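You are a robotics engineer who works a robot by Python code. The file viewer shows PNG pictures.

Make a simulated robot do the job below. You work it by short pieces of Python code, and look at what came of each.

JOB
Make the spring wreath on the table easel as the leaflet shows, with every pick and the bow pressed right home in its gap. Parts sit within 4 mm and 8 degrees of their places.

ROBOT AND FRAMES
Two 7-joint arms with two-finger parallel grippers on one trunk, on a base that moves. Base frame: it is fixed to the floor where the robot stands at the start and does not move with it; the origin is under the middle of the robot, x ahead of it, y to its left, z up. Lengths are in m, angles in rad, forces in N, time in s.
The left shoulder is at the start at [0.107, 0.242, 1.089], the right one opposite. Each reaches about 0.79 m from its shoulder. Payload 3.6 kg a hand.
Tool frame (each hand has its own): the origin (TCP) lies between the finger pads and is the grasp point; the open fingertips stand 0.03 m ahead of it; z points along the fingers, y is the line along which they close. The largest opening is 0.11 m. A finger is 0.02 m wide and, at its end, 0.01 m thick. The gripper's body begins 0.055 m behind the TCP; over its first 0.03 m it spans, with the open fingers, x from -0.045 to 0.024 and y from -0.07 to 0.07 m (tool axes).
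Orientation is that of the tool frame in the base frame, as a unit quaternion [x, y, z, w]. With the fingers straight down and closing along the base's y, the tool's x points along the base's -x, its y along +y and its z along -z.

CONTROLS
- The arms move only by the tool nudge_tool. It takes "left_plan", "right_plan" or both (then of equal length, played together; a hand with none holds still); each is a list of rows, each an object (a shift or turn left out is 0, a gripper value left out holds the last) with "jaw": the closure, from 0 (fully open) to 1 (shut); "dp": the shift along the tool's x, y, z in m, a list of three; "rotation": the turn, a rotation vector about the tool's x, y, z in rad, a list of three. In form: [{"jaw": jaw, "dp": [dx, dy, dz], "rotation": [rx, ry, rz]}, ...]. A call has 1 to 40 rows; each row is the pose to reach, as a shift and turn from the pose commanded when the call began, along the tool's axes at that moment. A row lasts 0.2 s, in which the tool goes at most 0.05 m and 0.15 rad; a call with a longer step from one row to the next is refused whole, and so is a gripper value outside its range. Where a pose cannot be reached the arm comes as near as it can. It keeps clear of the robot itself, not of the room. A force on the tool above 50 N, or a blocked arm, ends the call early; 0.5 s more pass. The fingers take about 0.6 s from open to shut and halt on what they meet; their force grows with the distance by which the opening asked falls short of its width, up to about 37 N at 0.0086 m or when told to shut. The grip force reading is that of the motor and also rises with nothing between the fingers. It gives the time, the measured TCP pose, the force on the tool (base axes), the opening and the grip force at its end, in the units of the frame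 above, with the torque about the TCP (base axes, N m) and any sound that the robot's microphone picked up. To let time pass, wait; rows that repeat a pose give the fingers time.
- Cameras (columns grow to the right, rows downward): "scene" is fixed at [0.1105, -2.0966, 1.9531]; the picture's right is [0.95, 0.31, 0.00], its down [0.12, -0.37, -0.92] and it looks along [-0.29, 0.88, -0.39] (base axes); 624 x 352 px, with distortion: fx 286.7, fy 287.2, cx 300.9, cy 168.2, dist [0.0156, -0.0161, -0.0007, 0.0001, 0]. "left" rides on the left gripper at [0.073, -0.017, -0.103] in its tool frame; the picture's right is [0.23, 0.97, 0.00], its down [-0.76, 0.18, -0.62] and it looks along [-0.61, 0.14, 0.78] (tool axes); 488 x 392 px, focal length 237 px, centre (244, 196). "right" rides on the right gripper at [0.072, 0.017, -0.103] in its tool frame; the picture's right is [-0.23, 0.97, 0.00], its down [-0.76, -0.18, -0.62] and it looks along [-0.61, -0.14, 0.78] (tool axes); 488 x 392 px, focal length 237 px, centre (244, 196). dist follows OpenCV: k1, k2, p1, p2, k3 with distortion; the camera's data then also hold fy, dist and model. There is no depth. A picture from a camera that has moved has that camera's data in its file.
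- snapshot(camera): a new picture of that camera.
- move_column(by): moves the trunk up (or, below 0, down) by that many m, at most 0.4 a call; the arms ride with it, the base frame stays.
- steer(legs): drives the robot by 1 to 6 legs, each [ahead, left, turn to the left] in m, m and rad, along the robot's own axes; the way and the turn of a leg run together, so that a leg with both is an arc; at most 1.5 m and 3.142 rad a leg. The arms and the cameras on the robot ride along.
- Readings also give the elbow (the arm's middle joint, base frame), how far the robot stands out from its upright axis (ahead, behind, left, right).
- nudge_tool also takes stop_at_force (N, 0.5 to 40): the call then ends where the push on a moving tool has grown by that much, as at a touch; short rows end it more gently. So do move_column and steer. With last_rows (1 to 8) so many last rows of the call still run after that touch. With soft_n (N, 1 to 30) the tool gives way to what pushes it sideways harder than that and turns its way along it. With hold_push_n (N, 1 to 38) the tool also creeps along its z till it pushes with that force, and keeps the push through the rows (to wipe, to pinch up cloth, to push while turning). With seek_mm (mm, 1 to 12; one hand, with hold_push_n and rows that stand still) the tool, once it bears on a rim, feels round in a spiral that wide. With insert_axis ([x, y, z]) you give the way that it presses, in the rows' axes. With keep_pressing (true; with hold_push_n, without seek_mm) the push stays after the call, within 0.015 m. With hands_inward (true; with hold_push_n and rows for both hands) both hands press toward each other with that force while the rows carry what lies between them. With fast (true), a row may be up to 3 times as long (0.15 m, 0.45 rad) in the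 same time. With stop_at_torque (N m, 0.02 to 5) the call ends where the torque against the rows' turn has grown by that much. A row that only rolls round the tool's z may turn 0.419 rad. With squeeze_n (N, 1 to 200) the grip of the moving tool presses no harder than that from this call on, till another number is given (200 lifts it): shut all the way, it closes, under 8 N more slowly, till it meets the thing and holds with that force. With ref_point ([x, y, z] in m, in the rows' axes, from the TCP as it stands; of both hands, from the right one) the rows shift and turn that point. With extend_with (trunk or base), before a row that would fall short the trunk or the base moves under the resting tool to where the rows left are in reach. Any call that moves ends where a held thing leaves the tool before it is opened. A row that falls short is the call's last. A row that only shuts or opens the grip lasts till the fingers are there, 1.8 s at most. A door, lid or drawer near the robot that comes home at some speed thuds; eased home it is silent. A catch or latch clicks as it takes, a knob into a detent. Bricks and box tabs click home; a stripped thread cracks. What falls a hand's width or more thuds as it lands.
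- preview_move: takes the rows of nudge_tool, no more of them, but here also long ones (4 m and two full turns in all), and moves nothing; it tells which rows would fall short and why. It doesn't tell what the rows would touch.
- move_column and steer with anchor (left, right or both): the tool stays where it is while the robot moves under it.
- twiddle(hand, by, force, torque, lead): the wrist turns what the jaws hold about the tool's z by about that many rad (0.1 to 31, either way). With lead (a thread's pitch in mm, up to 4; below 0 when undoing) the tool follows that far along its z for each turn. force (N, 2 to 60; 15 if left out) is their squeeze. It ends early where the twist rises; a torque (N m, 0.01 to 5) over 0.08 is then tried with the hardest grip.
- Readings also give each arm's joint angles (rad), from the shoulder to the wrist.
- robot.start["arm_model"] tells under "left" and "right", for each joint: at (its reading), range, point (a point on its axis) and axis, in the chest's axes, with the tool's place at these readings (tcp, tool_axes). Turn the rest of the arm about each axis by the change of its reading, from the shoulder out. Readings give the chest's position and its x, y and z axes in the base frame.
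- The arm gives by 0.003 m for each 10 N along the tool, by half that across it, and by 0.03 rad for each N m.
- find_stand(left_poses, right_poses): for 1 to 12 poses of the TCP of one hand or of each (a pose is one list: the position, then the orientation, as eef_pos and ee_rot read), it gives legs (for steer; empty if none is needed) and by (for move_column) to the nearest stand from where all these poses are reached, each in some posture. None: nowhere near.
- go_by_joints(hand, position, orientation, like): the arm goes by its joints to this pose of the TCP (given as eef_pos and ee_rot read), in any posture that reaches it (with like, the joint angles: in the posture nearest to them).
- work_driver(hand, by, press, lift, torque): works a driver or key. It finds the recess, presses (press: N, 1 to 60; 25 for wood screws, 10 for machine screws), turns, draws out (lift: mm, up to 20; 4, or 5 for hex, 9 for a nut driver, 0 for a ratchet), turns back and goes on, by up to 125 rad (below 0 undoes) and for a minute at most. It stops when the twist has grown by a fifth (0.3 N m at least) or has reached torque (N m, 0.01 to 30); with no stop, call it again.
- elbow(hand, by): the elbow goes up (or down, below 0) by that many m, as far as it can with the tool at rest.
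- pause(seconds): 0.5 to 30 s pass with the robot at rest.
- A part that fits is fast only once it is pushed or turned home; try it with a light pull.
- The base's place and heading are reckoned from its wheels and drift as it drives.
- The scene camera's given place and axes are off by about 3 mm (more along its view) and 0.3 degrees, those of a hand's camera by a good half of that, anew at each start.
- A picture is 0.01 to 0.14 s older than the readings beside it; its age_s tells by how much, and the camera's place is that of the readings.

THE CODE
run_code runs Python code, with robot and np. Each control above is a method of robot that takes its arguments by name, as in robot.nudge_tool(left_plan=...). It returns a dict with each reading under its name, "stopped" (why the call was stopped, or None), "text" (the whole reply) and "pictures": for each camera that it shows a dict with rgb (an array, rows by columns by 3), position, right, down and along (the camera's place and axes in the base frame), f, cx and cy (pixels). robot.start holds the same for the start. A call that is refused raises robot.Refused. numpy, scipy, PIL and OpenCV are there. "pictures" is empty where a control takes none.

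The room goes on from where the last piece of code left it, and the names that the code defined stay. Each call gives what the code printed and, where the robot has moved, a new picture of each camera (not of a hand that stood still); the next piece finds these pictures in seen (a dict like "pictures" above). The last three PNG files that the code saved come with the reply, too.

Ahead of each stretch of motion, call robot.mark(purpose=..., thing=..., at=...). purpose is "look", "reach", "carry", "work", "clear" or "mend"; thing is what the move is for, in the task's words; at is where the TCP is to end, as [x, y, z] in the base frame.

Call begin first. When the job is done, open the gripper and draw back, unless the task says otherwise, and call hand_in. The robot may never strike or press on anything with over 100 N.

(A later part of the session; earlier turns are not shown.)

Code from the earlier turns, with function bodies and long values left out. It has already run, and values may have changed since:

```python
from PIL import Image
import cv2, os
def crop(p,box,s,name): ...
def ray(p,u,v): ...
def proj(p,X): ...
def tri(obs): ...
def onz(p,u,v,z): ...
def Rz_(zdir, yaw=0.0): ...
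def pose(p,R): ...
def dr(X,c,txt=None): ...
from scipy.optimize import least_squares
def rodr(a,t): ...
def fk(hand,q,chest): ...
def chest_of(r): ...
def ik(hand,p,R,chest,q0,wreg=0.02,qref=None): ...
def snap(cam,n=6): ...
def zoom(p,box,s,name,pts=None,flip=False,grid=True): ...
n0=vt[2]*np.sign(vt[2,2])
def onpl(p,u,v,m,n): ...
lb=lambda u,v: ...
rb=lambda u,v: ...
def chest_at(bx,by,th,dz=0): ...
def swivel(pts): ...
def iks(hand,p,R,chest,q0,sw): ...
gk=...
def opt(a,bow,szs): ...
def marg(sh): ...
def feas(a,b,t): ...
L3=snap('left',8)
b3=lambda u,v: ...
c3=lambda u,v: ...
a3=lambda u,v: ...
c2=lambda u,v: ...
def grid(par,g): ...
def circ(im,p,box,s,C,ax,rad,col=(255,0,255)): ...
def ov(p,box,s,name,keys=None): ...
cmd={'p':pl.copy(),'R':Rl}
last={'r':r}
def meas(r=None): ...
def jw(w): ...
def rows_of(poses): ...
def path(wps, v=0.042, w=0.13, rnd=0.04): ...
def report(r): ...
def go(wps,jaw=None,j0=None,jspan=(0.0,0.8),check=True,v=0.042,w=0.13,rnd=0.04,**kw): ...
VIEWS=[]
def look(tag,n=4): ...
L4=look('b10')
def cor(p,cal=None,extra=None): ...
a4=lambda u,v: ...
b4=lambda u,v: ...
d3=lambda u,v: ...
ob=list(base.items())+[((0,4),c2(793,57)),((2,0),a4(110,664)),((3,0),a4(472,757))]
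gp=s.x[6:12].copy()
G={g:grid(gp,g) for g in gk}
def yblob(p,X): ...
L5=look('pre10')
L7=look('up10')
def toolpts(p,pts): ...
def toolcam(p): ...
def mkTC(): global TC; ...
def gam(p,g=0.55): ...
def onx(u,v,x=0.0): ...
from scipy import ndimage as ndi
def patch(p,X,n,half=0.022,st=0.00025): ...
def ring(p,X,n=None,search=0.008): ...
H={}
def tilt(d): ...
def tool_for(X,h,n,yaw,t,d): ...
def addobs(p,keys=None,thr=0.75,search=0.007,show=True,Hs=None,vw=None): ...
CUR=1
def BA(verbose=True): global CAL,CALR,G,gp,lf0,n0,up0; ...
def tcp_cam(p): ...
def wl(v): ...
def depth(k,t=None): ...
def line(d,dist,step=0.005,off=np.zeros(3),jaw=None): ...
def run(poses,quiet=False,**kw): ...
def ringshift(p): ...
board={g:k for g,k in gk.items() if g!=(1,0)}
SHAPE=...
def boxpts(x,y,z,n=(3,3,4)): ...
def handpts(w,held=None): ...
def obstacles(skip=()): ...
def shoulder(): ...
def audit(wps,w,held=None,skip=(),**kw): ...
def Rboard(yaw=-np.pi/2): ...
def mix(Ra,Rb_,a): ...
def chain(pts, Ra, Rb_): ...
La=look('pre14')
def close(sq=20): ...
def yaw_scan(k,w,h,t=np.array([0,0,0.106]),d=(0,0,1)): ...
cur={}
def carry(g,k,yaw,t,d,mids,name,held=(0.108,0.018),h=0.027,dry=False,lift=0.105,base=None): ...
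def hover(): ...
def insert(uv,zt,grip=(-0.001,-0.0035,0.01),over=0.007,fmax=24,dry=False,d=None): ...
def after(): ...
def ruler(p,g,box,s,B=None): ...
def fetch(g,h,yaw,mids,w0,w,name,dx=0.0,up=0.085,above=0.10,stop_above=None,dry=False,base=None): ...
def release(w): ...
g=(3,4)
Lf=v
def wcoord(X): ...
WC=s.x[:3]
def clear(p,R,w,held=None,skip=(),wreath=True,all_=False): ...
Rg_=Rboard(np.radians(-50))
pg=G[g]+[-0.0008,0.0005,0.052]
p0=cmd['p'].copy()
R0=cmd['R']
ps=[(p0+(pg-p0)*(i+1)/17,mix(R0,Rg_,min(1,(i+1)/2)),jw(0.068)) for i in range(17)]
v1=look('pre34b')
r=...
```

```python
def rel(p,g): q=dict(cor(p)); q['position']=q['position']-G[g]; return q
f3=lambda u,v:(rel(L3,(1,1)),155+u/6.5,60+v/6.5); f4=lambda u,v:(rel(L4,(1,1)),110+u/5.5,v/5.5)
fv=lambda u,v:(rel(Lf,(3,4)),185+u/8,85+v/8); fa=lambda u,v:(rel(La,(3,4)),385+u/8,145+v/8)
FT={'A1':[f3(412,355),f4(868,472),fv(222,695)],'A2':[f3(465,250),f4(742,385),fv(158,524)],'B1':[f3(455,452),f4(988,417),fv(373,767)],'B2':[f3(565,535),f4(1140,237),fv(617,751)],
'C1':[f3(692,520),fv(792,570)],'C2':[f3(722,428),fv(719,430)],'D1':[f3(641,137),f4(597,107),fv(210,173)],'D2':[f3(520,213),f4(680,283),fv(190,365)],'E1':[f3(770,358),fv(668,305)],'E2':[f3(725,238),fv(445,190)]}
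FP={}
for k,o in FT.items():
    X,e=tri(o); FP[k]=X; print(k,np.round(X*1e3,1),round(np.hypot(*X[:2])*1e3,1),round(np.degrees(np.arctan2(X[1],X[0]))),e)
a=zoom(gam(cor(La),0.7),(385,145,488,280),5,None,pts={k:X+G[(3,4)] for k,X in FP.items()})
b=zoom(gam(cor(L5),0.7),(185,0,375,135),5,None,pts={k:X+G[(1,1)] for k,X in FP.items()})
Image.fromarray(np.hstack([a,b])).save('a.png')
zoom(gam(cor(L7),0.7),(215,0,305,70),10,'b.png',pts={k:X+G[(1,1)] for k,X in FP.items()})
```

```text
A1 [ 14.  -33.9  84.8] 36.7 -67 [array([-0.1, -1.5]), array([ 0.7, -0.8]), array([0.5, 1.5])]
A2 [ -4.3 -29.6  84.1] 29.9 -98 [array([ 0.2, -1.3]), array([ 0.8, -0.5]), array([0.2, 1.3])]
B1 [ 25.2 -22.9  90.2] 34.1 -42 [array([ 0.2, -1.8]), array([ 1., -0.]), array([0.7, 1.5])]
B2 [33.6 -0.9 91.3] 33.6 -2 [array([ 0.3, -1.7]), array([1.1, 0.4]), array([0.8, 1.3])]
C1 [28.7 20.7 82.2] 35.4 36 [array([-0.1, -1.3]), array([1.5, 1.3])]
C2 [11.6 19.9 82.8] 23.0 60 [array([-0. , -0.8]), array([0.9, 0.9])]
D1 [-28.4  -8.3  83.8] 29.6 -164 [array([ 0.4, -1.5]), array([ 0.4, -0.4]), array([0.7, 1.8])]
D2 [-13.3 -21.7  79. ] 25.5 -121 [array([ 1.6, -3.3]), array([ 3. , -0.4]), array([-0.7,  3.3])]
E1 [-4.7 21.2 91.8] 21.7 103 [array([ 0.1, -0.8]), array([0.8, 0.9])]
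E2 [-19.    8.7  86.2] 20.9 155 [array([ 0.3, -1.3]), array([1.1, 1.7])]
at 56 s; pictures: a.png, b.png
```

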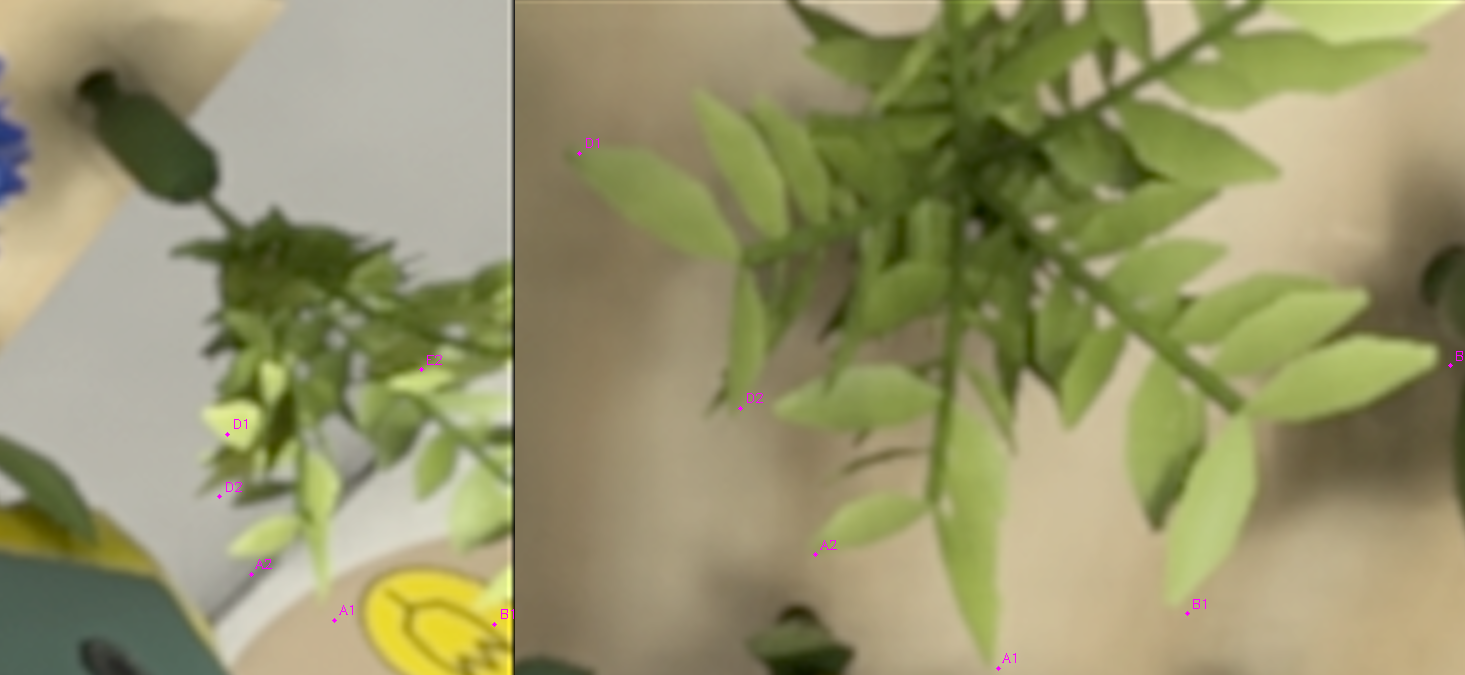

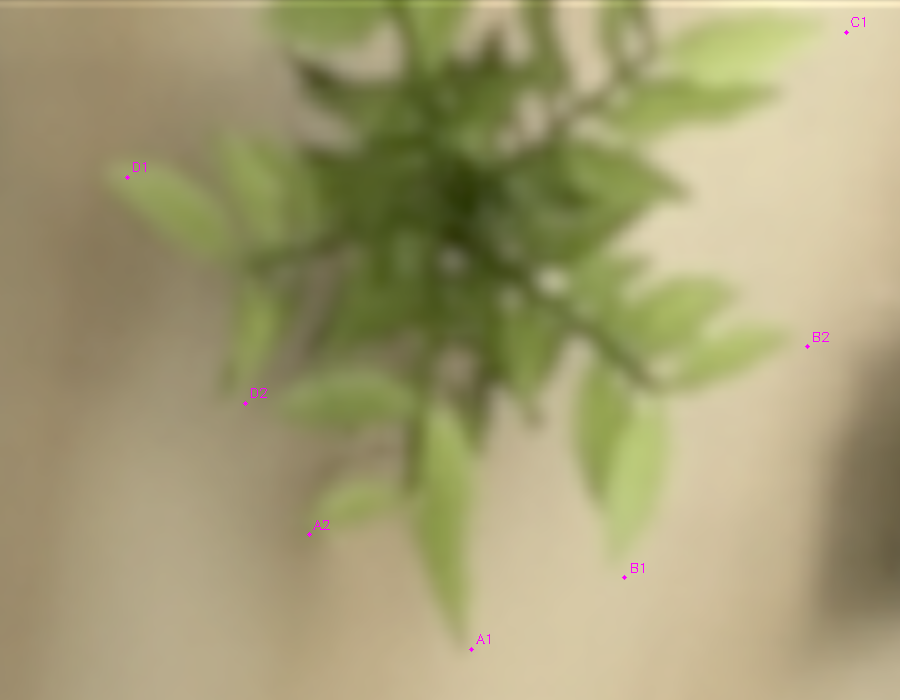

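```python
ty=cmd['R'].apply([0,1,0]); p0=cmd['p'].copy(); pg=G[g]+ty*0.0042+[0,0,0.088]
ps=[(p0+ty*0.004,cmd['R'],jw(0.072))]+[(p0+ty*0.004+(pg-p0-ty*0.004)*(i+1)/5,cmd['R'],jw(0.072)) for i in range(5)]
robot.mark(purpose='reach',thing='fern pick',at=pg.tolist())
r=run(ps,stop_at_force=2.5)
v1=look('pre34b')
if not r['stopped']:
    r=close(12); v2=look('g34')
    Image.fromarray(np.hstack([zoom(gam(x,0.7),(160,80,330,240),3.6,None) for x in (v1,v2)])).save('a.png')
```

```text
t 58.1 stop: None p [0.7673 0.1011 0.9454] err mm [ 0.5  0.6 -0.8] rot [0.002 0.004 0.002] F [-0.5, -0.8, 0.1] Tq [0.01, 0.01, 0.01] w 0.0717 g 0.1 q [ 0.88  0.96 -1.26  1.39  1.64 -1.44  0.19] el [0.53 0.22 1.25]
   >> left joints allow a turn about the tool's z of: [3.142, -2.793]
t 59.2 stop: None p [0.7664 0.1019 0.9458] err mm [-0.4  1.4 -0.4] rot [-0.     0.004  0.002] F [-0.1, 0.6, -0.7] Tq [0.01, 0.05, 0.01] w 0.0611 g 9.9 q [ 0.88  0.96 -1.26  1.39  1.64 -1.44  0.18] el [0.53 0.22 1.25]
   >> left joints allow a turn about the tool's z of: [3.142, -2.793]
at 59 s; pictures: scene, left, a.png
```

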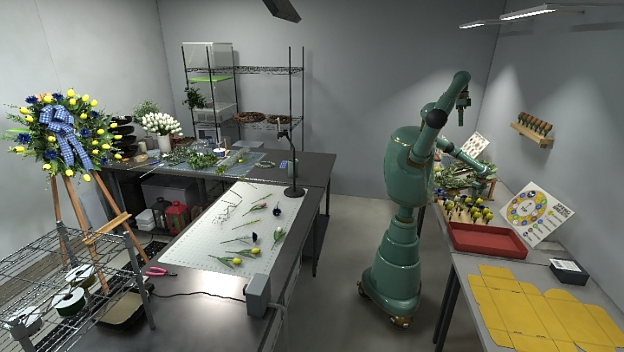

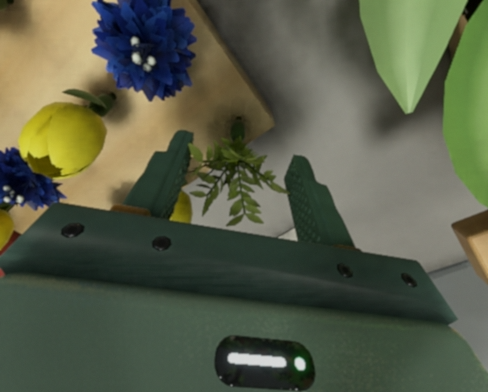

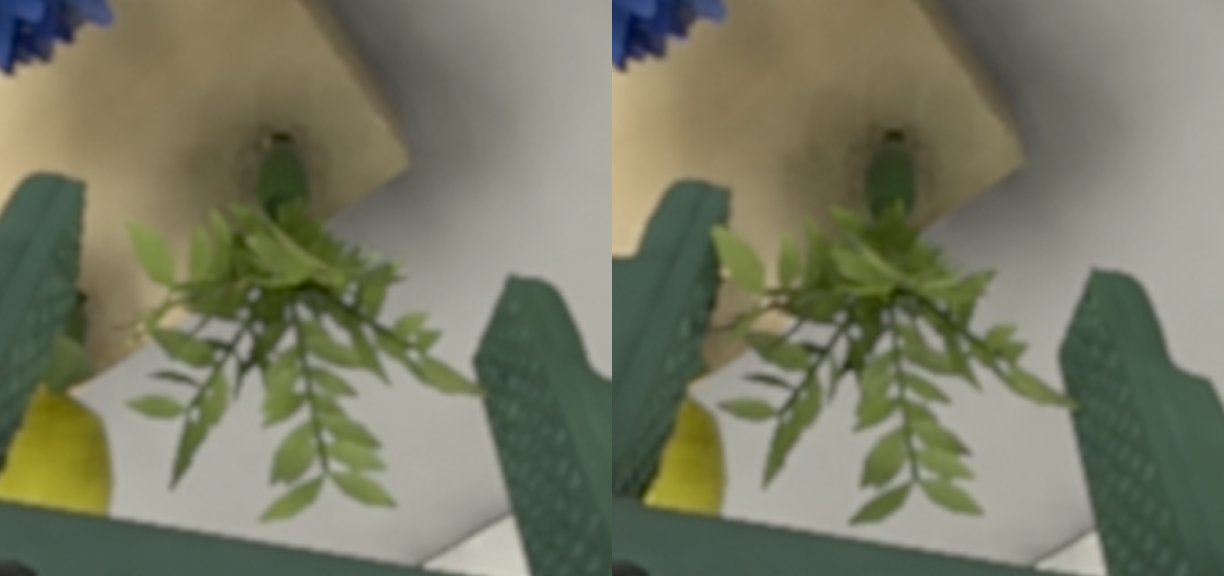

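```python
ony=lambda u,v,y: onpl(TC,u,v,np.array([0,y,0]),np.array([0,1.,0]))
w=0.0611/2
print('C1',ony(160+(1075-612)/3.6,80+405/3.6,w),'D2',ony(160+(705-612)/3.6,80+340/3.6,-w),'D1',ony(160+(712-612)/3.6,80+228/3.6,-w+0.003))
im=zoom(gam(v2,0.7),(165,105,325,240),7,None); box=np.array([165,105])
for s_ in (1,-1):
    q=np.array([[.01,s_*w,-.03],[.01,s_*w,.03],[-.01,s_*w,.03],[-.01,s_*w,-.03]]); cv2.polylines(im,[((proj(TC,q)-box)*7).astype(np.int32)],False,(255,0,255),1)
    for z in (0,0.01,0.02): cv2.polylines(im,[((proj(TC,np.array([[.01,s_*w,z],[-.01,s_*w,z]]))-box)*7).astype(np.int32)],False,(255,255,0),1)
Image.fromarray(im).save('a.png')
o=[(cor(Lf),185+792/8,85+570/8),(cor(v1),160+482/3.6,80+396/3.6),(cor(VIEWS[-3]),165+887/7,95+523/7)]
X,e=tri(o); pc,Rc=tcp_cam(v2); print(X-G[g],e,Rc.inv().apply(X-pc),'hole in tool',Rc.inv().apply(G[g]-pc))
```

```text
C1 [-0.0088  0.0306  0.0112] D2 [-0.0008 -0.0306 -0.0017] D1 [ 0.0307 -0.0276 -0.0273]
[0.0288 0.0203 0.0783] [array([ 0.4, -0.9]), array([-2.9, -0.7]), array([2.2, 1.6])] [-0.0043  0.0304  0.0091] hole in tool [ 0.0009 -0.0041  0.0875]
at 59 s; pictures: a.png
```

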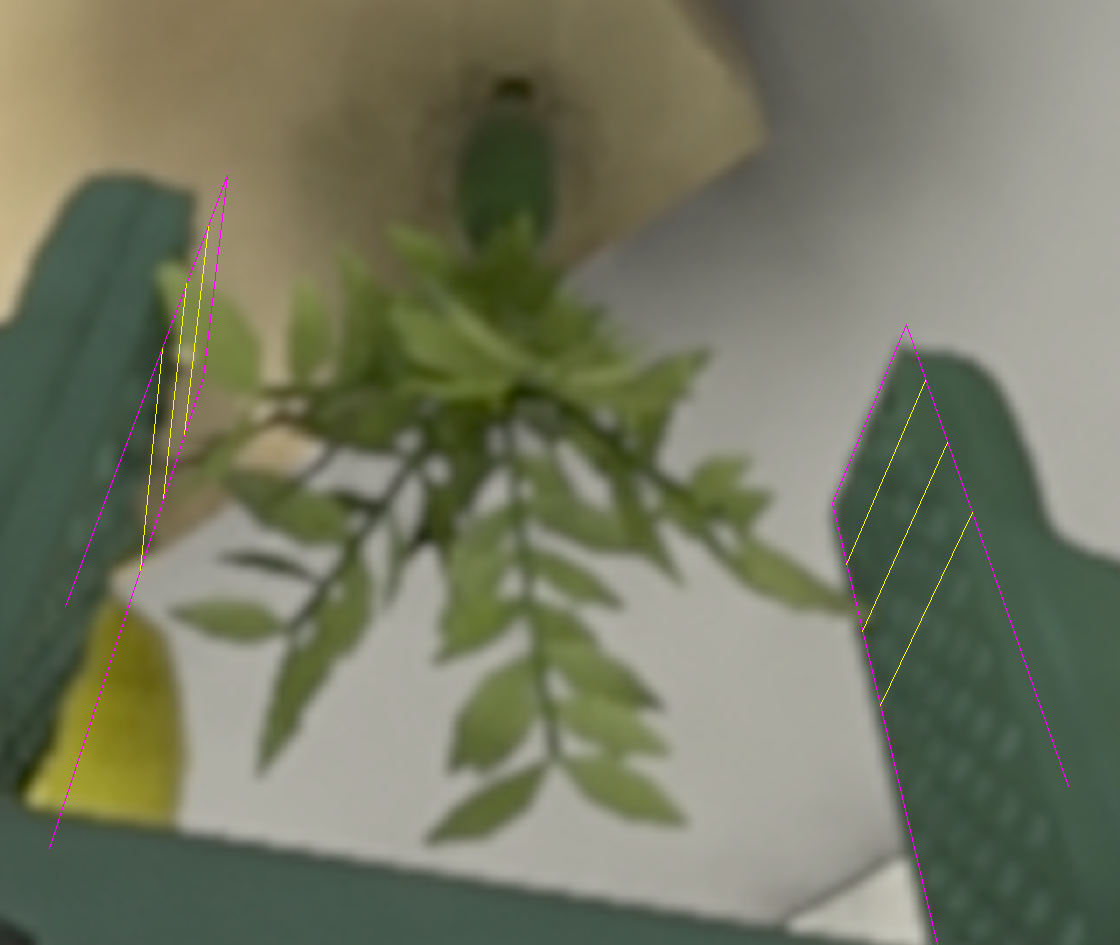

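```python
tx=cmd['R'].apply([1,0,0]); pg=cmd['p']-tx*0.0055
robot.mark(purpose='mend',thing='fern pick (grip too near the pad edge)',at=pg.tolist())
r=run([(cmd['p'].copy(),cmd['R'],jw(0.068)),(pg,cmd['R'],jw(0.068))],quiet=True)
r=close(20); v2=look('g34')
w=r['left_gripper_width']/2
im=zoom(gam(v2,0.7),(165,105,325,240),7,None); box=np.array([165,105])
def pads(im,box,s,w):
    for s_ in (1,-1):
        q=np.array([[.01,s_*w,-.03],[.01,s_*w,.03],[-.01,s_*w,.03],[-.01,s_*w,-.03]]); cv2.polylines(im,[((proj(TC,q)-box)*s).astype(np.int32)],False,(255,0,255),1)
        for z in (0,0.01,0.02): cv2.polylines(im,[((proj(TC,np.array([[.01,s_*w,z],[-.01,s_*w,z]]))-box)*s).astype(np.int32)],False,(255,255,0),1)
pads(im,box,7,w); Image.fromarray(im).save('a.png')
pc,Rc=tcp_cam(v2); print('hole in tool',Rc.inv().apply(G[g]-pc))
```

```text
t 61.4 stop: None p [0.771  0.0969 0.9465] err mm [0.4 0.3 0.3] rot [ 0.002 -0.001  0.003] F [0.3, 0.2, 0.3] Tq [-0.01, 0.01, 0.03] w 0.0612 g 17.7 q [ 0.88  0.95 -1.26  1.38  1.63 -1.44  0.19] el [0.54 0.22 1.24]
   >> left joints allow a turn about the tool's z of: [3.142, -2.793]
hole in tool [ 0.0045 -0.004   0.0882]
at 61 s; pictures: scene, left, a.png
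```

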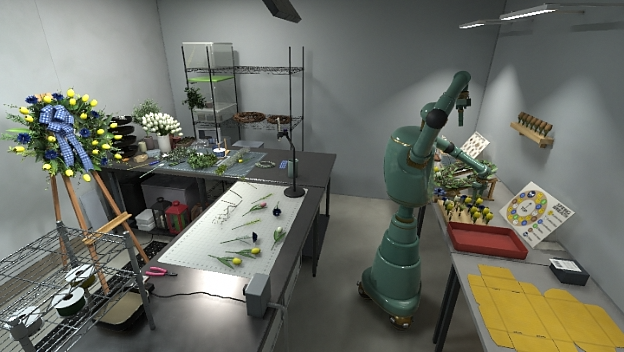

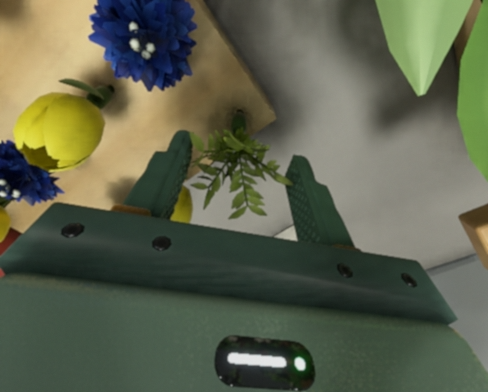

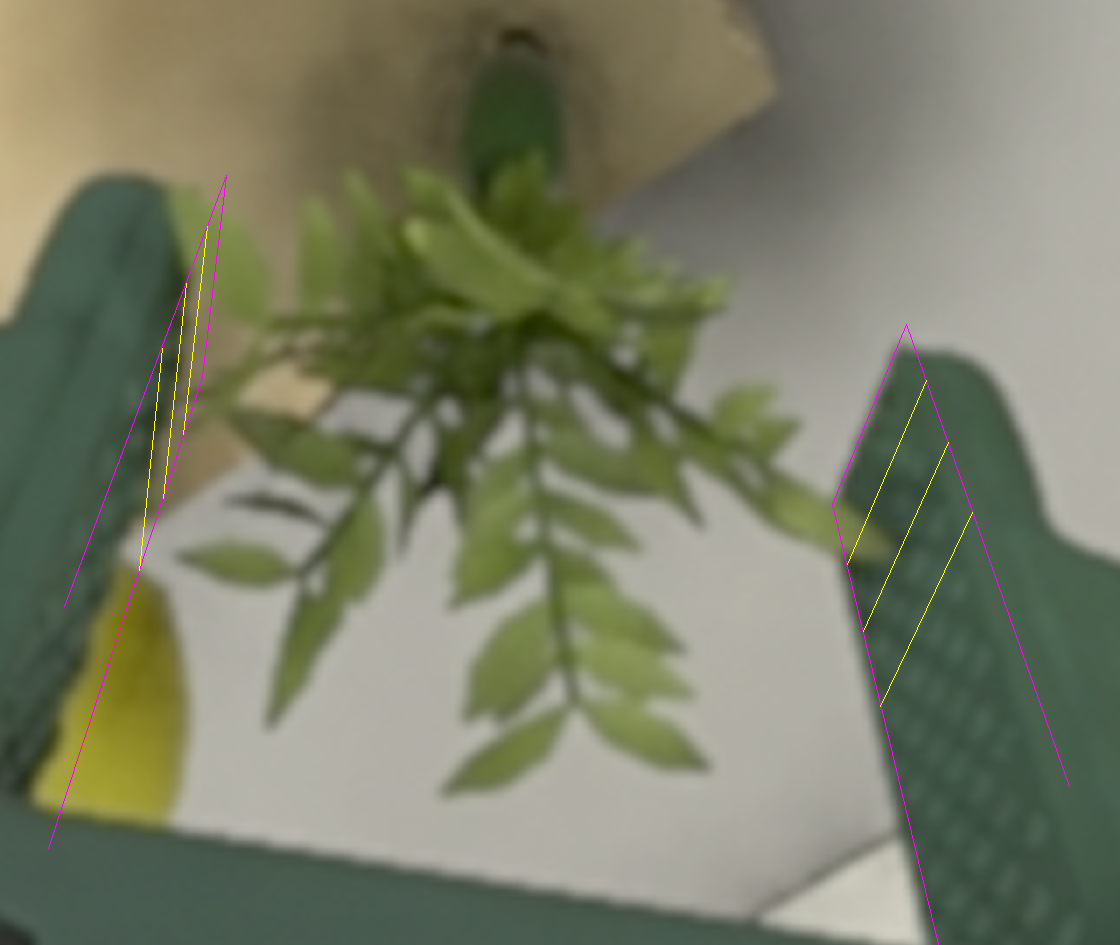

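```python
hz=onpl(TC,239.3,111.9,np.array([0,0,0.088]),np.array([0,0,1.])); print(hz)
tF=hz+np.array([0.035,0,1])*0.0267; dF=np.array([0.035,0,1.])
p,R=tool_for(H['I5'],-0.03,n0,-np.pi/2,tF,dF); board.pop(g,None); print(clear(p,R,0.072,all_=True))
carry(g,'I5',-1.5,tF,dF,[(0.70,0.23,1.15),0.075],'fern pick',held=(0.116,0.035),lift=0.13)
```

```text
[ 0.0065 -0.0052  0.088 ]
[(0.019, 'O5'), (0.02, 'O6'), (0.049, 'wreath')]
17 rows; wrist-shoulder 0.365 0.494 clear [(0.01, (3, 3)), (0.017, (3, 3)), (0.011, 'wreath'), (0.019, 'wreath'), (0.021, 'O5')]
t 65.3 stop: None p [0.5322 0.3895 1.0634] err mm [-0.8 -0.3 -0.4] rot [0.002 0.002 0.008] F [0.1, -0.3, 0.2] Tq [0.0, 0.02, -0.02] w 0.0612 g 17.6 q [ 1.42  2.18 -1.96  1.79  1.91 -0.71 -1.69] el [0.23 0.3  1.39]
   >> left joints allow a turn about the tool's z of: [1.396, -5.585]
ring seen minus model [-2.8  0.5 -0. ] 0.97 others {'I0': [-2.5, 0.5], 'O3': [-2.8, 1.0], 'I3': [-2.8, 1.5], 'O4': [-3.0, 1.5], 'I5': [-2.8, 0.5], 'O1': [-2.7, 1.2], 'I1': [-2.8, 0.7]}
tip rel ring [ 3.3 -0.  27.1] tip px [239.9539 100.5599]
at 65 s; pictures: scene, left, a.png
```

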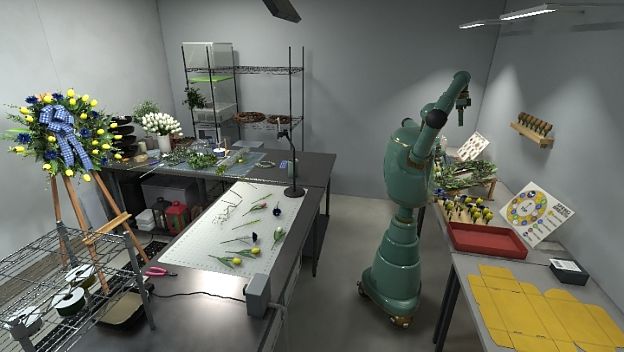

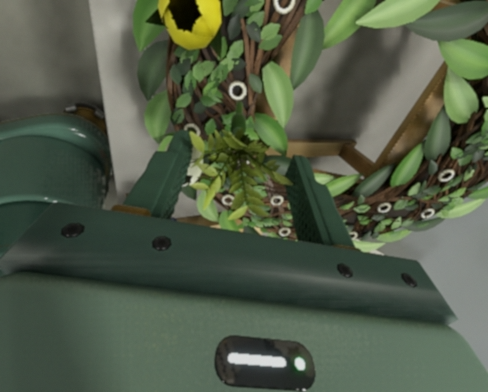

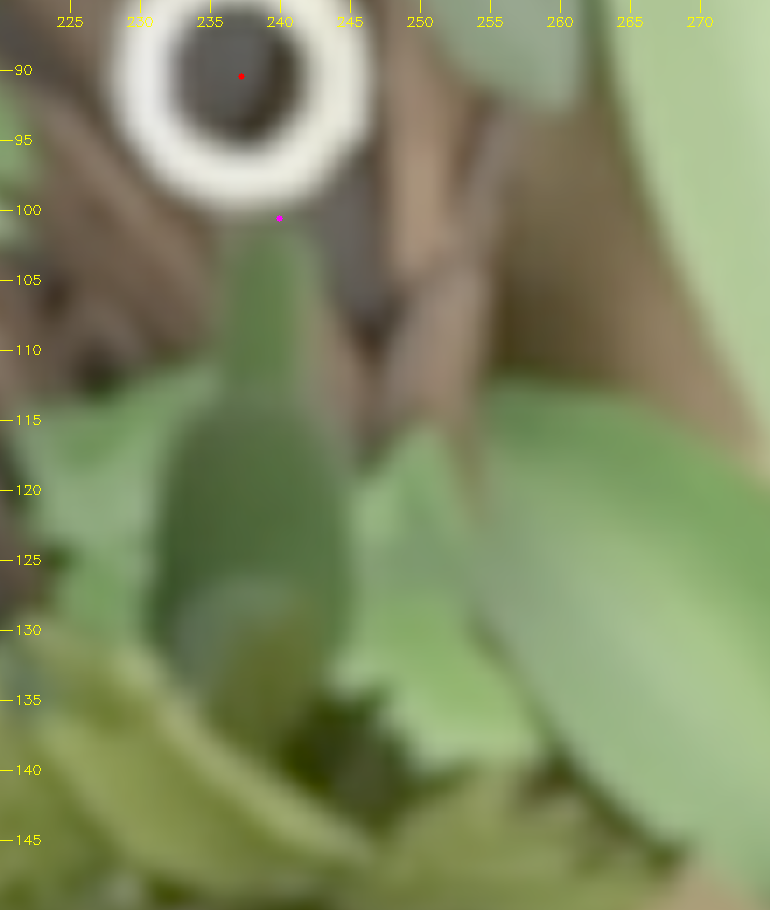

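```python
insert((239.4,103.0),0.1147,d=(0.02,0,1),over=0.0095)
```

```text
tip [  5.3  -5.2 114.7] dir [0.02 0.   1.  ] err [ -3.2   2.2 -27.2] turn [0.014 0.001 0.006]
t 68.4 stop: None p [0.5547 0.3923 1.0075] err mm [-2.2 -0.2  5.7] rot [ 0.002 -0.003  0.   ] F [-5.8, -0.1, 13.7] Tq [0.04, -0.07, -0.02] w 0.0612 g 17.7 q [ 1.49  2.01 -2.18  1.65  1.87 -0.53 -1.74] el [0.27 0.32 1.37]
   >> left joints allow a turn about the tool's z of: [1.396, -5.585]
   >> heard: snap
depth mm 33.0 33.2 F [ 0.3  0.4 14.9] rings {'O1': [-2.8, 0.5], 'I1': [-3.2, 0.2]}
at 68 s; pictures: scene, left, b.png
```

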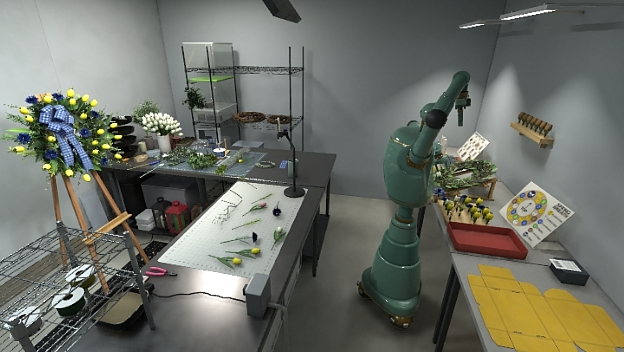

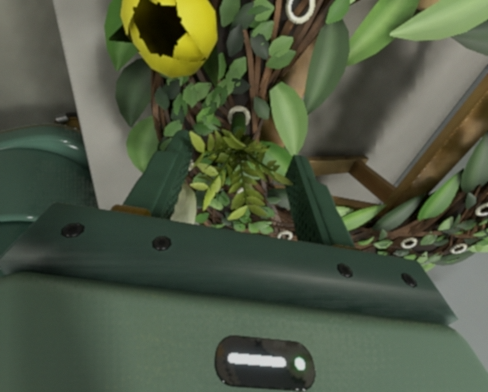

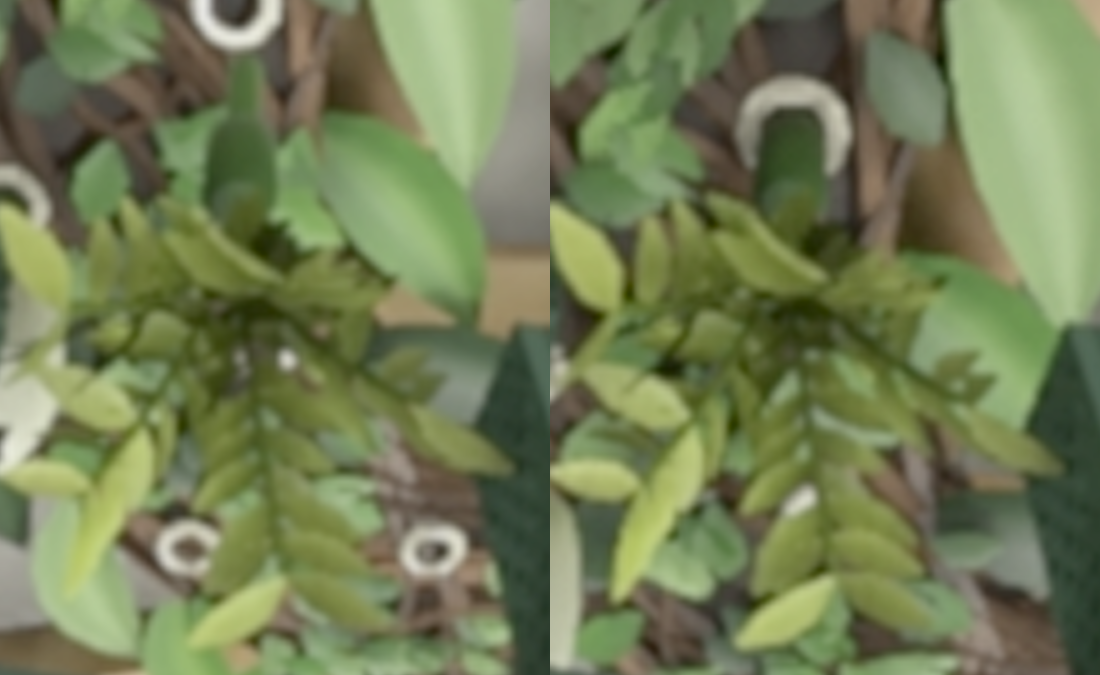

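```python
release(0.072)
for v in VIEWS:
    if v['tag'] in ('nO6','hO5','hI5','rI5','rO5'):
        v['frame']=CUR; v['cam']='l'; addobs(v,keys=[k for k in H if not(v['tag'][0]!='h' and k==v['tag'][1:])],thr=0.85,search=0.006)
Hold={k:x.copy() for k,x in H.items()}
_=BA(); print({k:wl(H[k]-Hold[k]).tolist() for k in ('O6','O5','I5','O0','O3')}); mkTC(); print(TC['position'])
```

```text
t 69.3 stop: None p [0.555  0.3928 1.0073] err mm [ 0.6  0.5 -0.2] rot [-0.003 -0.    -0.002] F [-0.9, -0.5, -0.2] Tq [0.0, 0.03, 0.0] w 0.0721 g 0.0 q [ 1.49  2.02 -2.17  1.65  1.87 -0.53 -1.74] el [0.27 0.31 1.37]
   >> left joints allow a turn about the tool's z of: [1.396, -5.585]
resync [0.2 0.8 0.1]
{'O3': 0.91, 'I3': 0.9, 'O4': 0.92, 'I4': 0.96, 'O5': 0.97, 'O7': 0.94}
{'I4': 0.95, 'O5': 0.89, 'I5': 0.93, 'O1': 0.86, 'I1': 0.92, 'I2': 0.93}
{'O4': 0.93, 'I5': 0.9, 'I1': 0.91}
{'I0': 0.93, 'O3': 0.94, 'I3': 0.91, 'O4': 0.86, 'I5': 0.97, 'I1': 0.93}
{'O1': 0.87, 'I1': 0.92}
rms px 0.084 max 0.3 CAL [ 1.18  0.95 -0.8  -0.66  2.27 -1.07] n [-0.4056 -0.0382  0.9132] tilt 24.04 frames {0: array([-0.0019,  0.0006,  0.0031]), 1: array([0., 0., 0.])}
off plane mm {'O0': -0.0, 'I0': -0.3, 'O3': 0.1, 'I3': -0.1, 'O4': 0.1, 'I4': 0.1, 'O5': 0.1, 'I5': -0.3, 'O6': -0.2, 'I6': -0.1, 'O7': 0.2, 'I7': -0.1, 'I8': 0.3, 'O9': 0.2, 'bow': -0.2, 'O1': 0.1, 'I1': 0.0, 'O2': -0.0, 'I2': -0.0, 'O8': 0.0}
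[[-0.  -0.   0.   0.2 -0.2 -0.2]
 [-0.  -0.   0.1  0.1 -0.4 -0.1]
 [ 0.   0.1 -0.1 -1.1  0.3  0.5]
 [ 0.1  0.1 -0.  -0.3  0.5  0.4]
 [ 0.3 -0.   0.1  0.1  1.2 -0. ]
 [-0.2 -0.5  0.2  1.2 -1.5 -1. ]
 [-0.1  0.1  0.2 -0.8 -0.  -0.3]
 [ 0.1 -0.1 -0.7  0.5  0.4 -0.7]
 [ 0.4  0.2 -0.1 -0.6  0.8  0.4]
 [ 0.5  0.2  0.2  0.1 -0.1  0.5]
 [-0.3  0.1 -0.2 -0.6 -0.6  0.1]
 [-0.2 -0.2  0.1  0.6 -0.5 -0.3]]
{'O6': [-1.5, 1.9, 0.6], 'O5': [-1.4, 2.0, 0.4], 'I5': [-1.6, 1.9, 0.5], 'O0': [-1.5, 1.9, 0.9], 'O3': [-1.5, 2.0, 0.5]}
[ 0.0727 -0.0154 -0.1052]
at 69 s; pictures: scene, left, b.png
```

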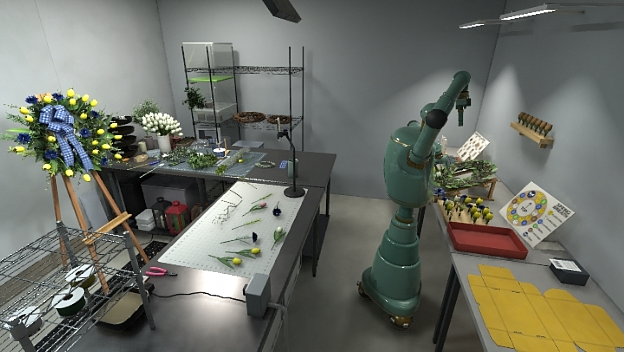

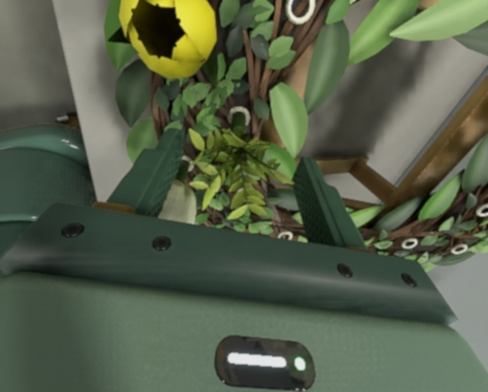

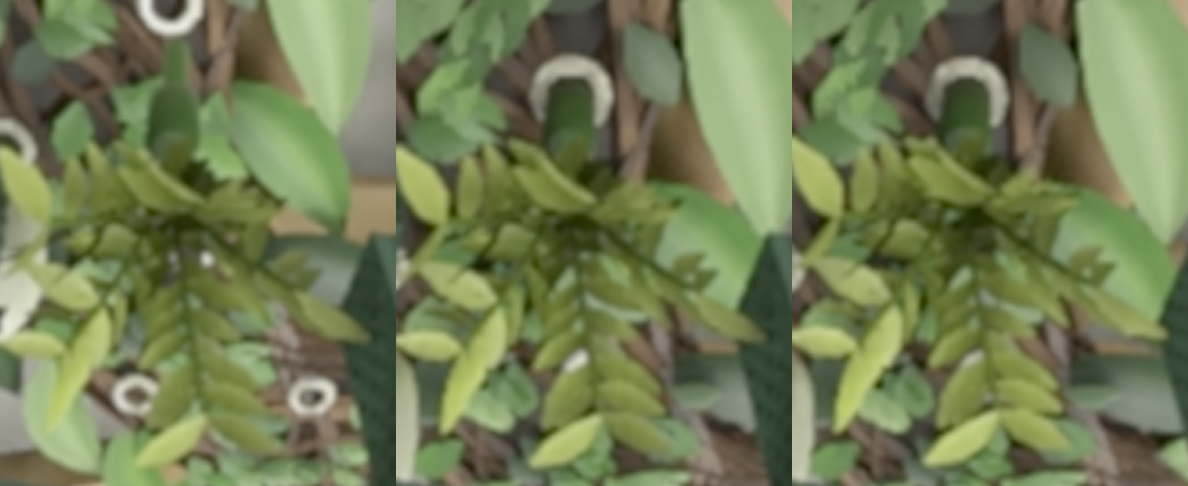

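```python
def spot(p,X):
    im,a,b,t=patch(p,X,np.array([0,0,1.]),half=0.008); f=im.astype(float).sum(2); bg=np.median(np.r_[f[0],f[-1],f[:,0],f[:,-1]])
    wgt=np.clip((bg-f)/bg-0.2,0,None)
    if wgt.max()<0.2: return None
    i,j=ndi.center_of_mass(wgt); return X-(t[0]+i*0.00025)*a-(t[0]+j*0.00025)*b
GOB=[(k,v[0],np.array(v[1:])) for k,v in ob]
G[(0,4)]=grid(gp,(0,4))
for k,p in [((1,0),L7),((0,4),La),((0,4),L3)]:
    X=spot(cor(p),G[k]); GOB.append((k,p,proj(cor(p),X)))
GOB+=[((3,4),La,np.array([385+155/8,145+138/8])),((2,4),La,np.array([300+242/9,125+172/9])),((3,4),v2,np.array([239.3,111.9]))]
GOB=[x for x in GOB if x[1] is not VIEWS[-1] and x[1] is not v2]+[((3,4),[v for v in VIEWS if v['tag']=='g34'][-1],np.array([239.3,111.9]))]
def fitgrid():
    global gp,G
    s=least_squares(lambda x:np.concatenate([proj(cor(p),grid([*x,0.075,0.068],k))-uv for k,p,uv in GOB]),gp[:4],loss='soft_l1',f_scale=0.5)
    print(s.x,'was',gp[:4],np.round(s.fun,1)); gp=np.r_[s.x,0.075,0.068]; G={g:grid(gp,g) for g in list(gk)+[(0,4)]}
fitgrid()
A=np.array([H[k] for k in H if k[0]=='O']); WC=least_squares(lambda x:np.r_[np.linalg.norm(A-x[:3],axis=1)-x[3],(x[:3]-A[0])@n0*10],np.r_[A.mean(0),0.19]).x[:3]
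g=(2,0)
fetch(g,0.080,-np.pi/2,[(0.62,0.20,1.13)],0.072,0.052,'yellow tulip pick',dx=0.0015,dry=True)
```

```text
[0.5386 0.0816 0.858  0.0805] was [0.5395 0.0811 0.8582 0.0733] [ 0.   0.8 -0.1  0.9 -0.2  0.8  0.1  0.3 -0.1  0.2 -0.2  1.  -0.5  0.6 -0.2  0.2 -1.   0.1  0.5 -0.2 -0.4  0.2 -0.  -0.4 -0.5 -0.  -1.8 -0.1  1.
  0.  -1.2 -1.1 -1.6 -0.3  0.1  1.3]
22 rows; wrist-shoulder 0.294 0.482 clear [(0.014, 'O5'), (0.016, 'O5'), (0.015, (3, 0)), (0.007, (3, 0)), (0.007, (3, 0))]
22 every row is in reach
at 69 s; pictures: scene
```

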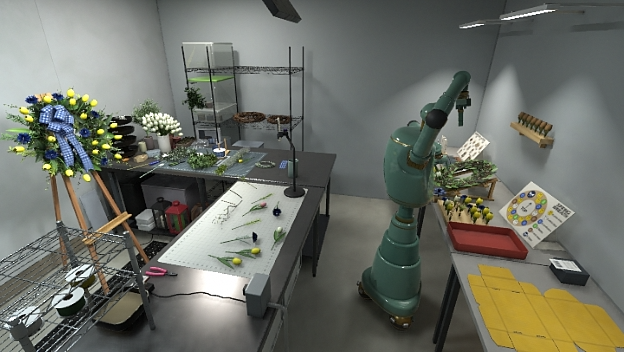

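```python
def best_yaw(k,w,t,d,pref=-1.5,need=0.012,rng=np.arange(-3.0,1.01,0.1)):
    o=[]
    for y in rng:
        p,R=tool_for(H[k],-0.032,n0,y,t,d); c=clear(p,R,w,wreath=False)[0]; o.append((min(c,need)*100-abs(y-pref)*0.1,y,c))
    o.sort(reverse=True); print('yaw',round(o[0][1],2),'clear',o[0][2]); return float(o[0][1])
tT=np.array([0.002,0.006,0.1066]); dT=np.array([0.03,0.085,1.])
def grasp_check(v,g,wlo,whi,sq=20):
    r=last['r']; assert not r['stopped'] and np.linalg.norm(r['left_ft_force'])<2.5
    r=close(sq); v2=look('g%s'%(g,),3); pc,Rc=tcp_cam(v2); cur['hg']=((pc-G[g])[2]+(meas()[0]-G[g])[2])/2 if g in G else None; print('grasp height',cur['hg'])
    Image.fromarray(np.hstack([zoom(gam(x,0.7),(160,90,330,235),3.4,None) for x in (v,v2)])).save('c.png')
    assert wlo<r['left_gripper_width']<whi
v=fetch(g,0.080,-np.pi/2,[(0.62,0.20,1.13)],0.072,0.052,'yellow tulip pick',dx=0.0)
grasp_check(v,g,0.03,0.039)
y=best_yaw('I0',0.052,tT,dT)
carry(g,'I0',y,tT,dT,[(0.73,0.10,1.16),0.05],'yellow tulip pick',lift=0.15)
```

```text
22 rows; wrist-shoulder 0.294 0.481 clear [(0.014, 'O5'), (0.016, 'O5'), (0.016, (3, 0)), (0.008, (3, 0)), (0.008, (3, 0))]
t 74.2 stop: None p [ 0.709  -0.1781  0.9385] err mm [-1.  -0.7  0.5] rot [0.003 0.    0.   ] F [0.5, 0.3, -0.2] Tq [0.0, 0.01, -0.03] w 0.0518 g 0.0 q [ 1.02  0.44 -1.52  1.48  1.52 -1.58  0.22] el [0.6  0.08 1.21]
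   >> left joints allow a turn about the tool's z of: [3.142, -2.793]
cam-cmd [-0.1 -0.2  0.7]
t 75.5 stop: None p [ 0.7089 -0.1773  0.9384] err mm [-1.1  0.1  0.4] rot [-0.     0.006  0.002] F [-0.1, 0.5, 0.8] Tq [0.02, 0.06, 0.0] w 0.0335 g 18.1 q [ 1.02  0.44 -1.52  1.48  1.53 -1.59  0.22] el [0.6  0.08 1.21]
   >> left joints allow a turn about the tool's z of: [3.142, -2.793]
grasp height 0.08020674832295516
yaw -1.5 clear 0.186
21 rows; wrist-shoulder 0.367 0.535 clear [(0.017, (3, 0)), (0.021, 'wreath')]
t 80.2 stop: None p [0.7848 0.3763 1.1659] err mm [-1.1 -0.6 -1.3] rot [-0.    -0.    -0.002] F [-0.6, -0.4, 0.3] Tq [0.02, 0.01, -0.01] w 0.0332 g 17.3 q [ 1.19  1.46 -1.19  1.17  2.   -1.42 -1.27] el [0.44 0.3  1.36]
   >> left joints allow a turn about the tool's z of: [1.745, -4.189]
ring seen minus model [0.5 0.3 0. ] 0.95 others {'O0': [0.3, 0.5], 'I0': [0.5, 0.3], 'O3': [0.0, 0.5], 'I3': [0.0, 0.7], 'O4': [0.0, 0.5], 'I2': [-0.2, 0.3]}
tip rel ring [-2.   0.3 26.9] tip px [248.7875 112.6518]
at 80 s; pictures: scene, left, c.png, a.png
```

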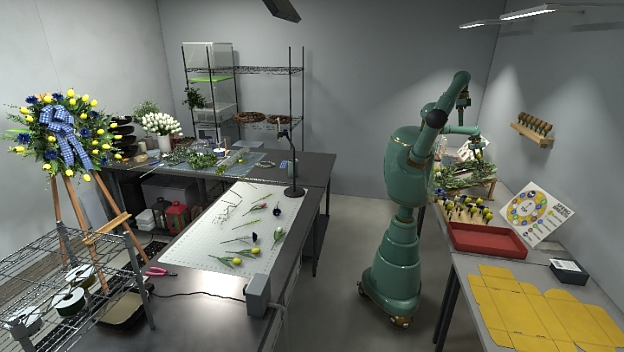

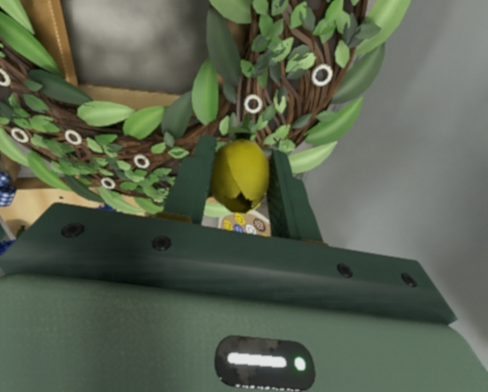

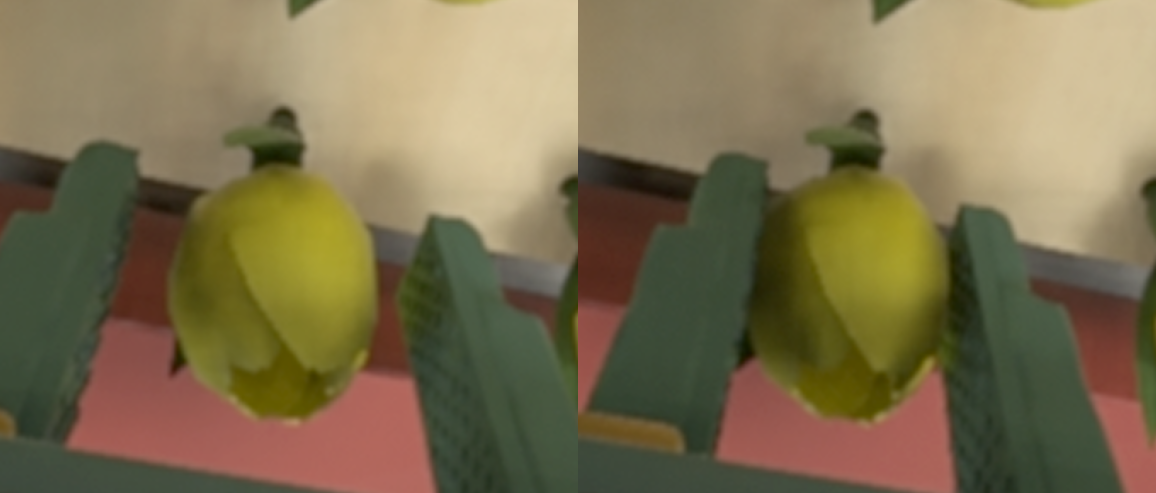

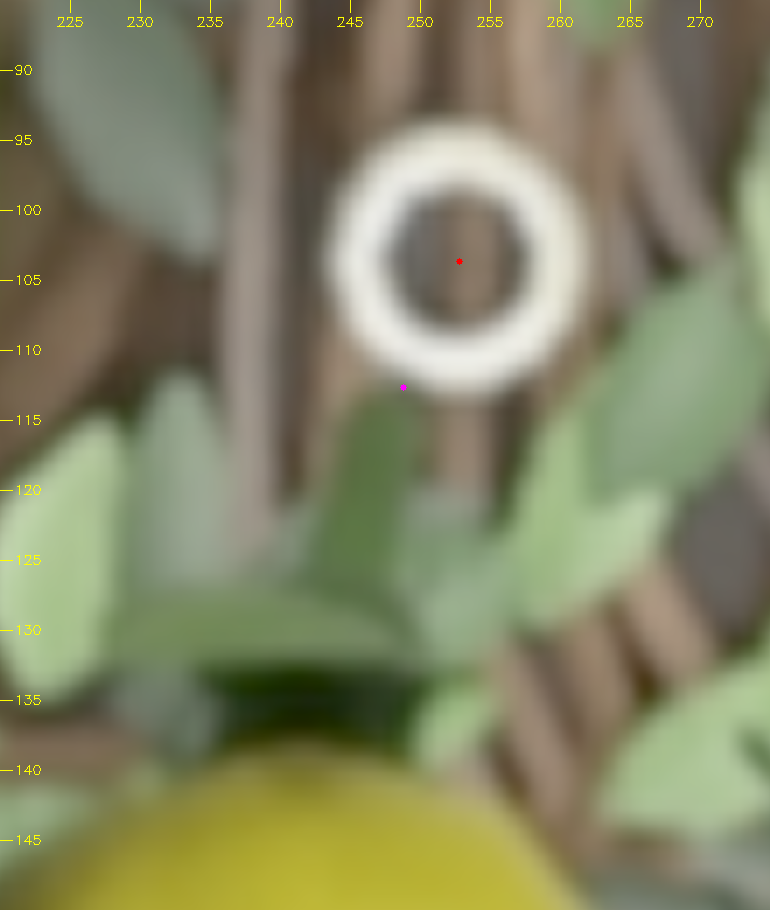

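```python
def finish(w):
    if cur['snap'] and cur['F'][2]>12: release(w); return True
    if cur['snap'] or cur['dep']>0.027:
        sn=cur['snap']; run(line(-n0,min(0.005,(18-cur['F'][2])*0.00045),step=0.0025)); after()
        if (sn or cur['snap']) and cur['F'][2]>12: release(w); return True
    print('NOT HOME YET'); return False
GT=(-0.002,-0.002,0.01)
insert((247.3,115.0),0.1068,grip=GT,over=0.010); finish(0.052)
f3=lambda u,v:(rel(L3,(1,1)),155+u/6.5,60+v/6.5); f4=lambda u,v:(rel(L4,(1,1)),110+u/5.5,v/5.5); f7=lambda u,v:(rel(L7,(1,1)),215+u/10,v/10)
Rf=Rboard(np.radians(-50))
for k,o in {'A1':[f3(412,355),f4(868,472),f7(463,648)],'A2':[f3(465,250),f4(742,385),f7(312,535)],'B2':[f3(565,535),f4(1140,237),f7(788,338)],'C1':[f3(692,520),f7(828,22)],'D1':[f3(641,137),f4(597,107),f7(105,168)],'D2':[f3(520,213),f4(680,283),f7(228,398)]}.items():
    X,e=tri(o); print(k,np.round(X*1e3,1),'tool',np.round(Rf.inv().apply(X)*1e3,1),e)
```

```text
tip [ -0.4   5.2 106.8] dir [0.016 0.074 0.997] err [  2.9   2.1 -26.8] turn [ 0.013 -0.009  0.005]
t 83.4 stop: None p [0.811  0.3793 1.1131] err mm [-3.3 -1.   5.9] rot [-0.001 -0.002  0.004] F [-6.9, 0.1, 12.6] Tq [-0.14, 0.19, -0.03] w 0.0332 g 17.2 q [ 1.16  1.32 -1.27  0.96  1.98 -1.25 -1.41] el [0.48 0.28 1.34]
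   >> left joints allow a turn about the tool's z of: [1.571, -4.363]
   >> heard: snap
depth mm 33.2 32.8 F [-1.1  0.7 14.3] rings {'O0': [-0.3, 0.0], 'I3': [1.2, 1.2], 'I2': [0.5, 0.5]}
t 84.5 stop: None p [0.8116 0.3794 1.1134] err mm [-0.3 -0.7  0.7] rot [-0.001  0.004  0.002] F [0.0, 0.1, -0.1] Tq [0.0, 0.0, -0.01] w 0.0522 g 0.0 q [ 1.16  1.33 -1.27  0.97  1.97 -1.26 -1.4 ] el [0.48 0.29 1.34]
   >> left joints allow a turn about the tool's z of: [1.571, -4.363]
resync [-0.5 -0.2  0.8]
A1 [ 14.3 -33.3  84.8] tool [-33.7 -13.2 -84.8] [array([-0.6,  0.4]), array([-0.5, -1.1]), array([ 0., -0.])]
A2 [ -3.5 -29.3  80.8] tool [-18.4 -23.  -80.8] [array([-0.7,  0.3]), array([ 0.4, -1. ]), array([-0.6, -0.2])]
B2 [32.8 -0.1 93.7] tool [-23.1  23.3 -93.7] [array([0.1, 0.2]), array([-0.9, -0.4]), array([0.4, 0.3])]
C1 [27.6 21.7 84.1] tool [ -3.9  34.9 -84.1] [array([-0.1,  0. ]), array([-0. , -0.2])]
D1 [-28.8  -7.5  82.4] tool [ 14.8 -25.8 -82.4] [array([-0.2, -0. ]), array([-1.4, -1.1]), array([0.9, 0.4])]
D2 [-13.9 -21.2  85.3] tool [ -5.4 -24.7 -85.3] [array([ 1. , -0.2]), array([0.3, 0.4]), array([-0. ,  0.9])]
at 84 s; pictures: scene, left, b.png
```

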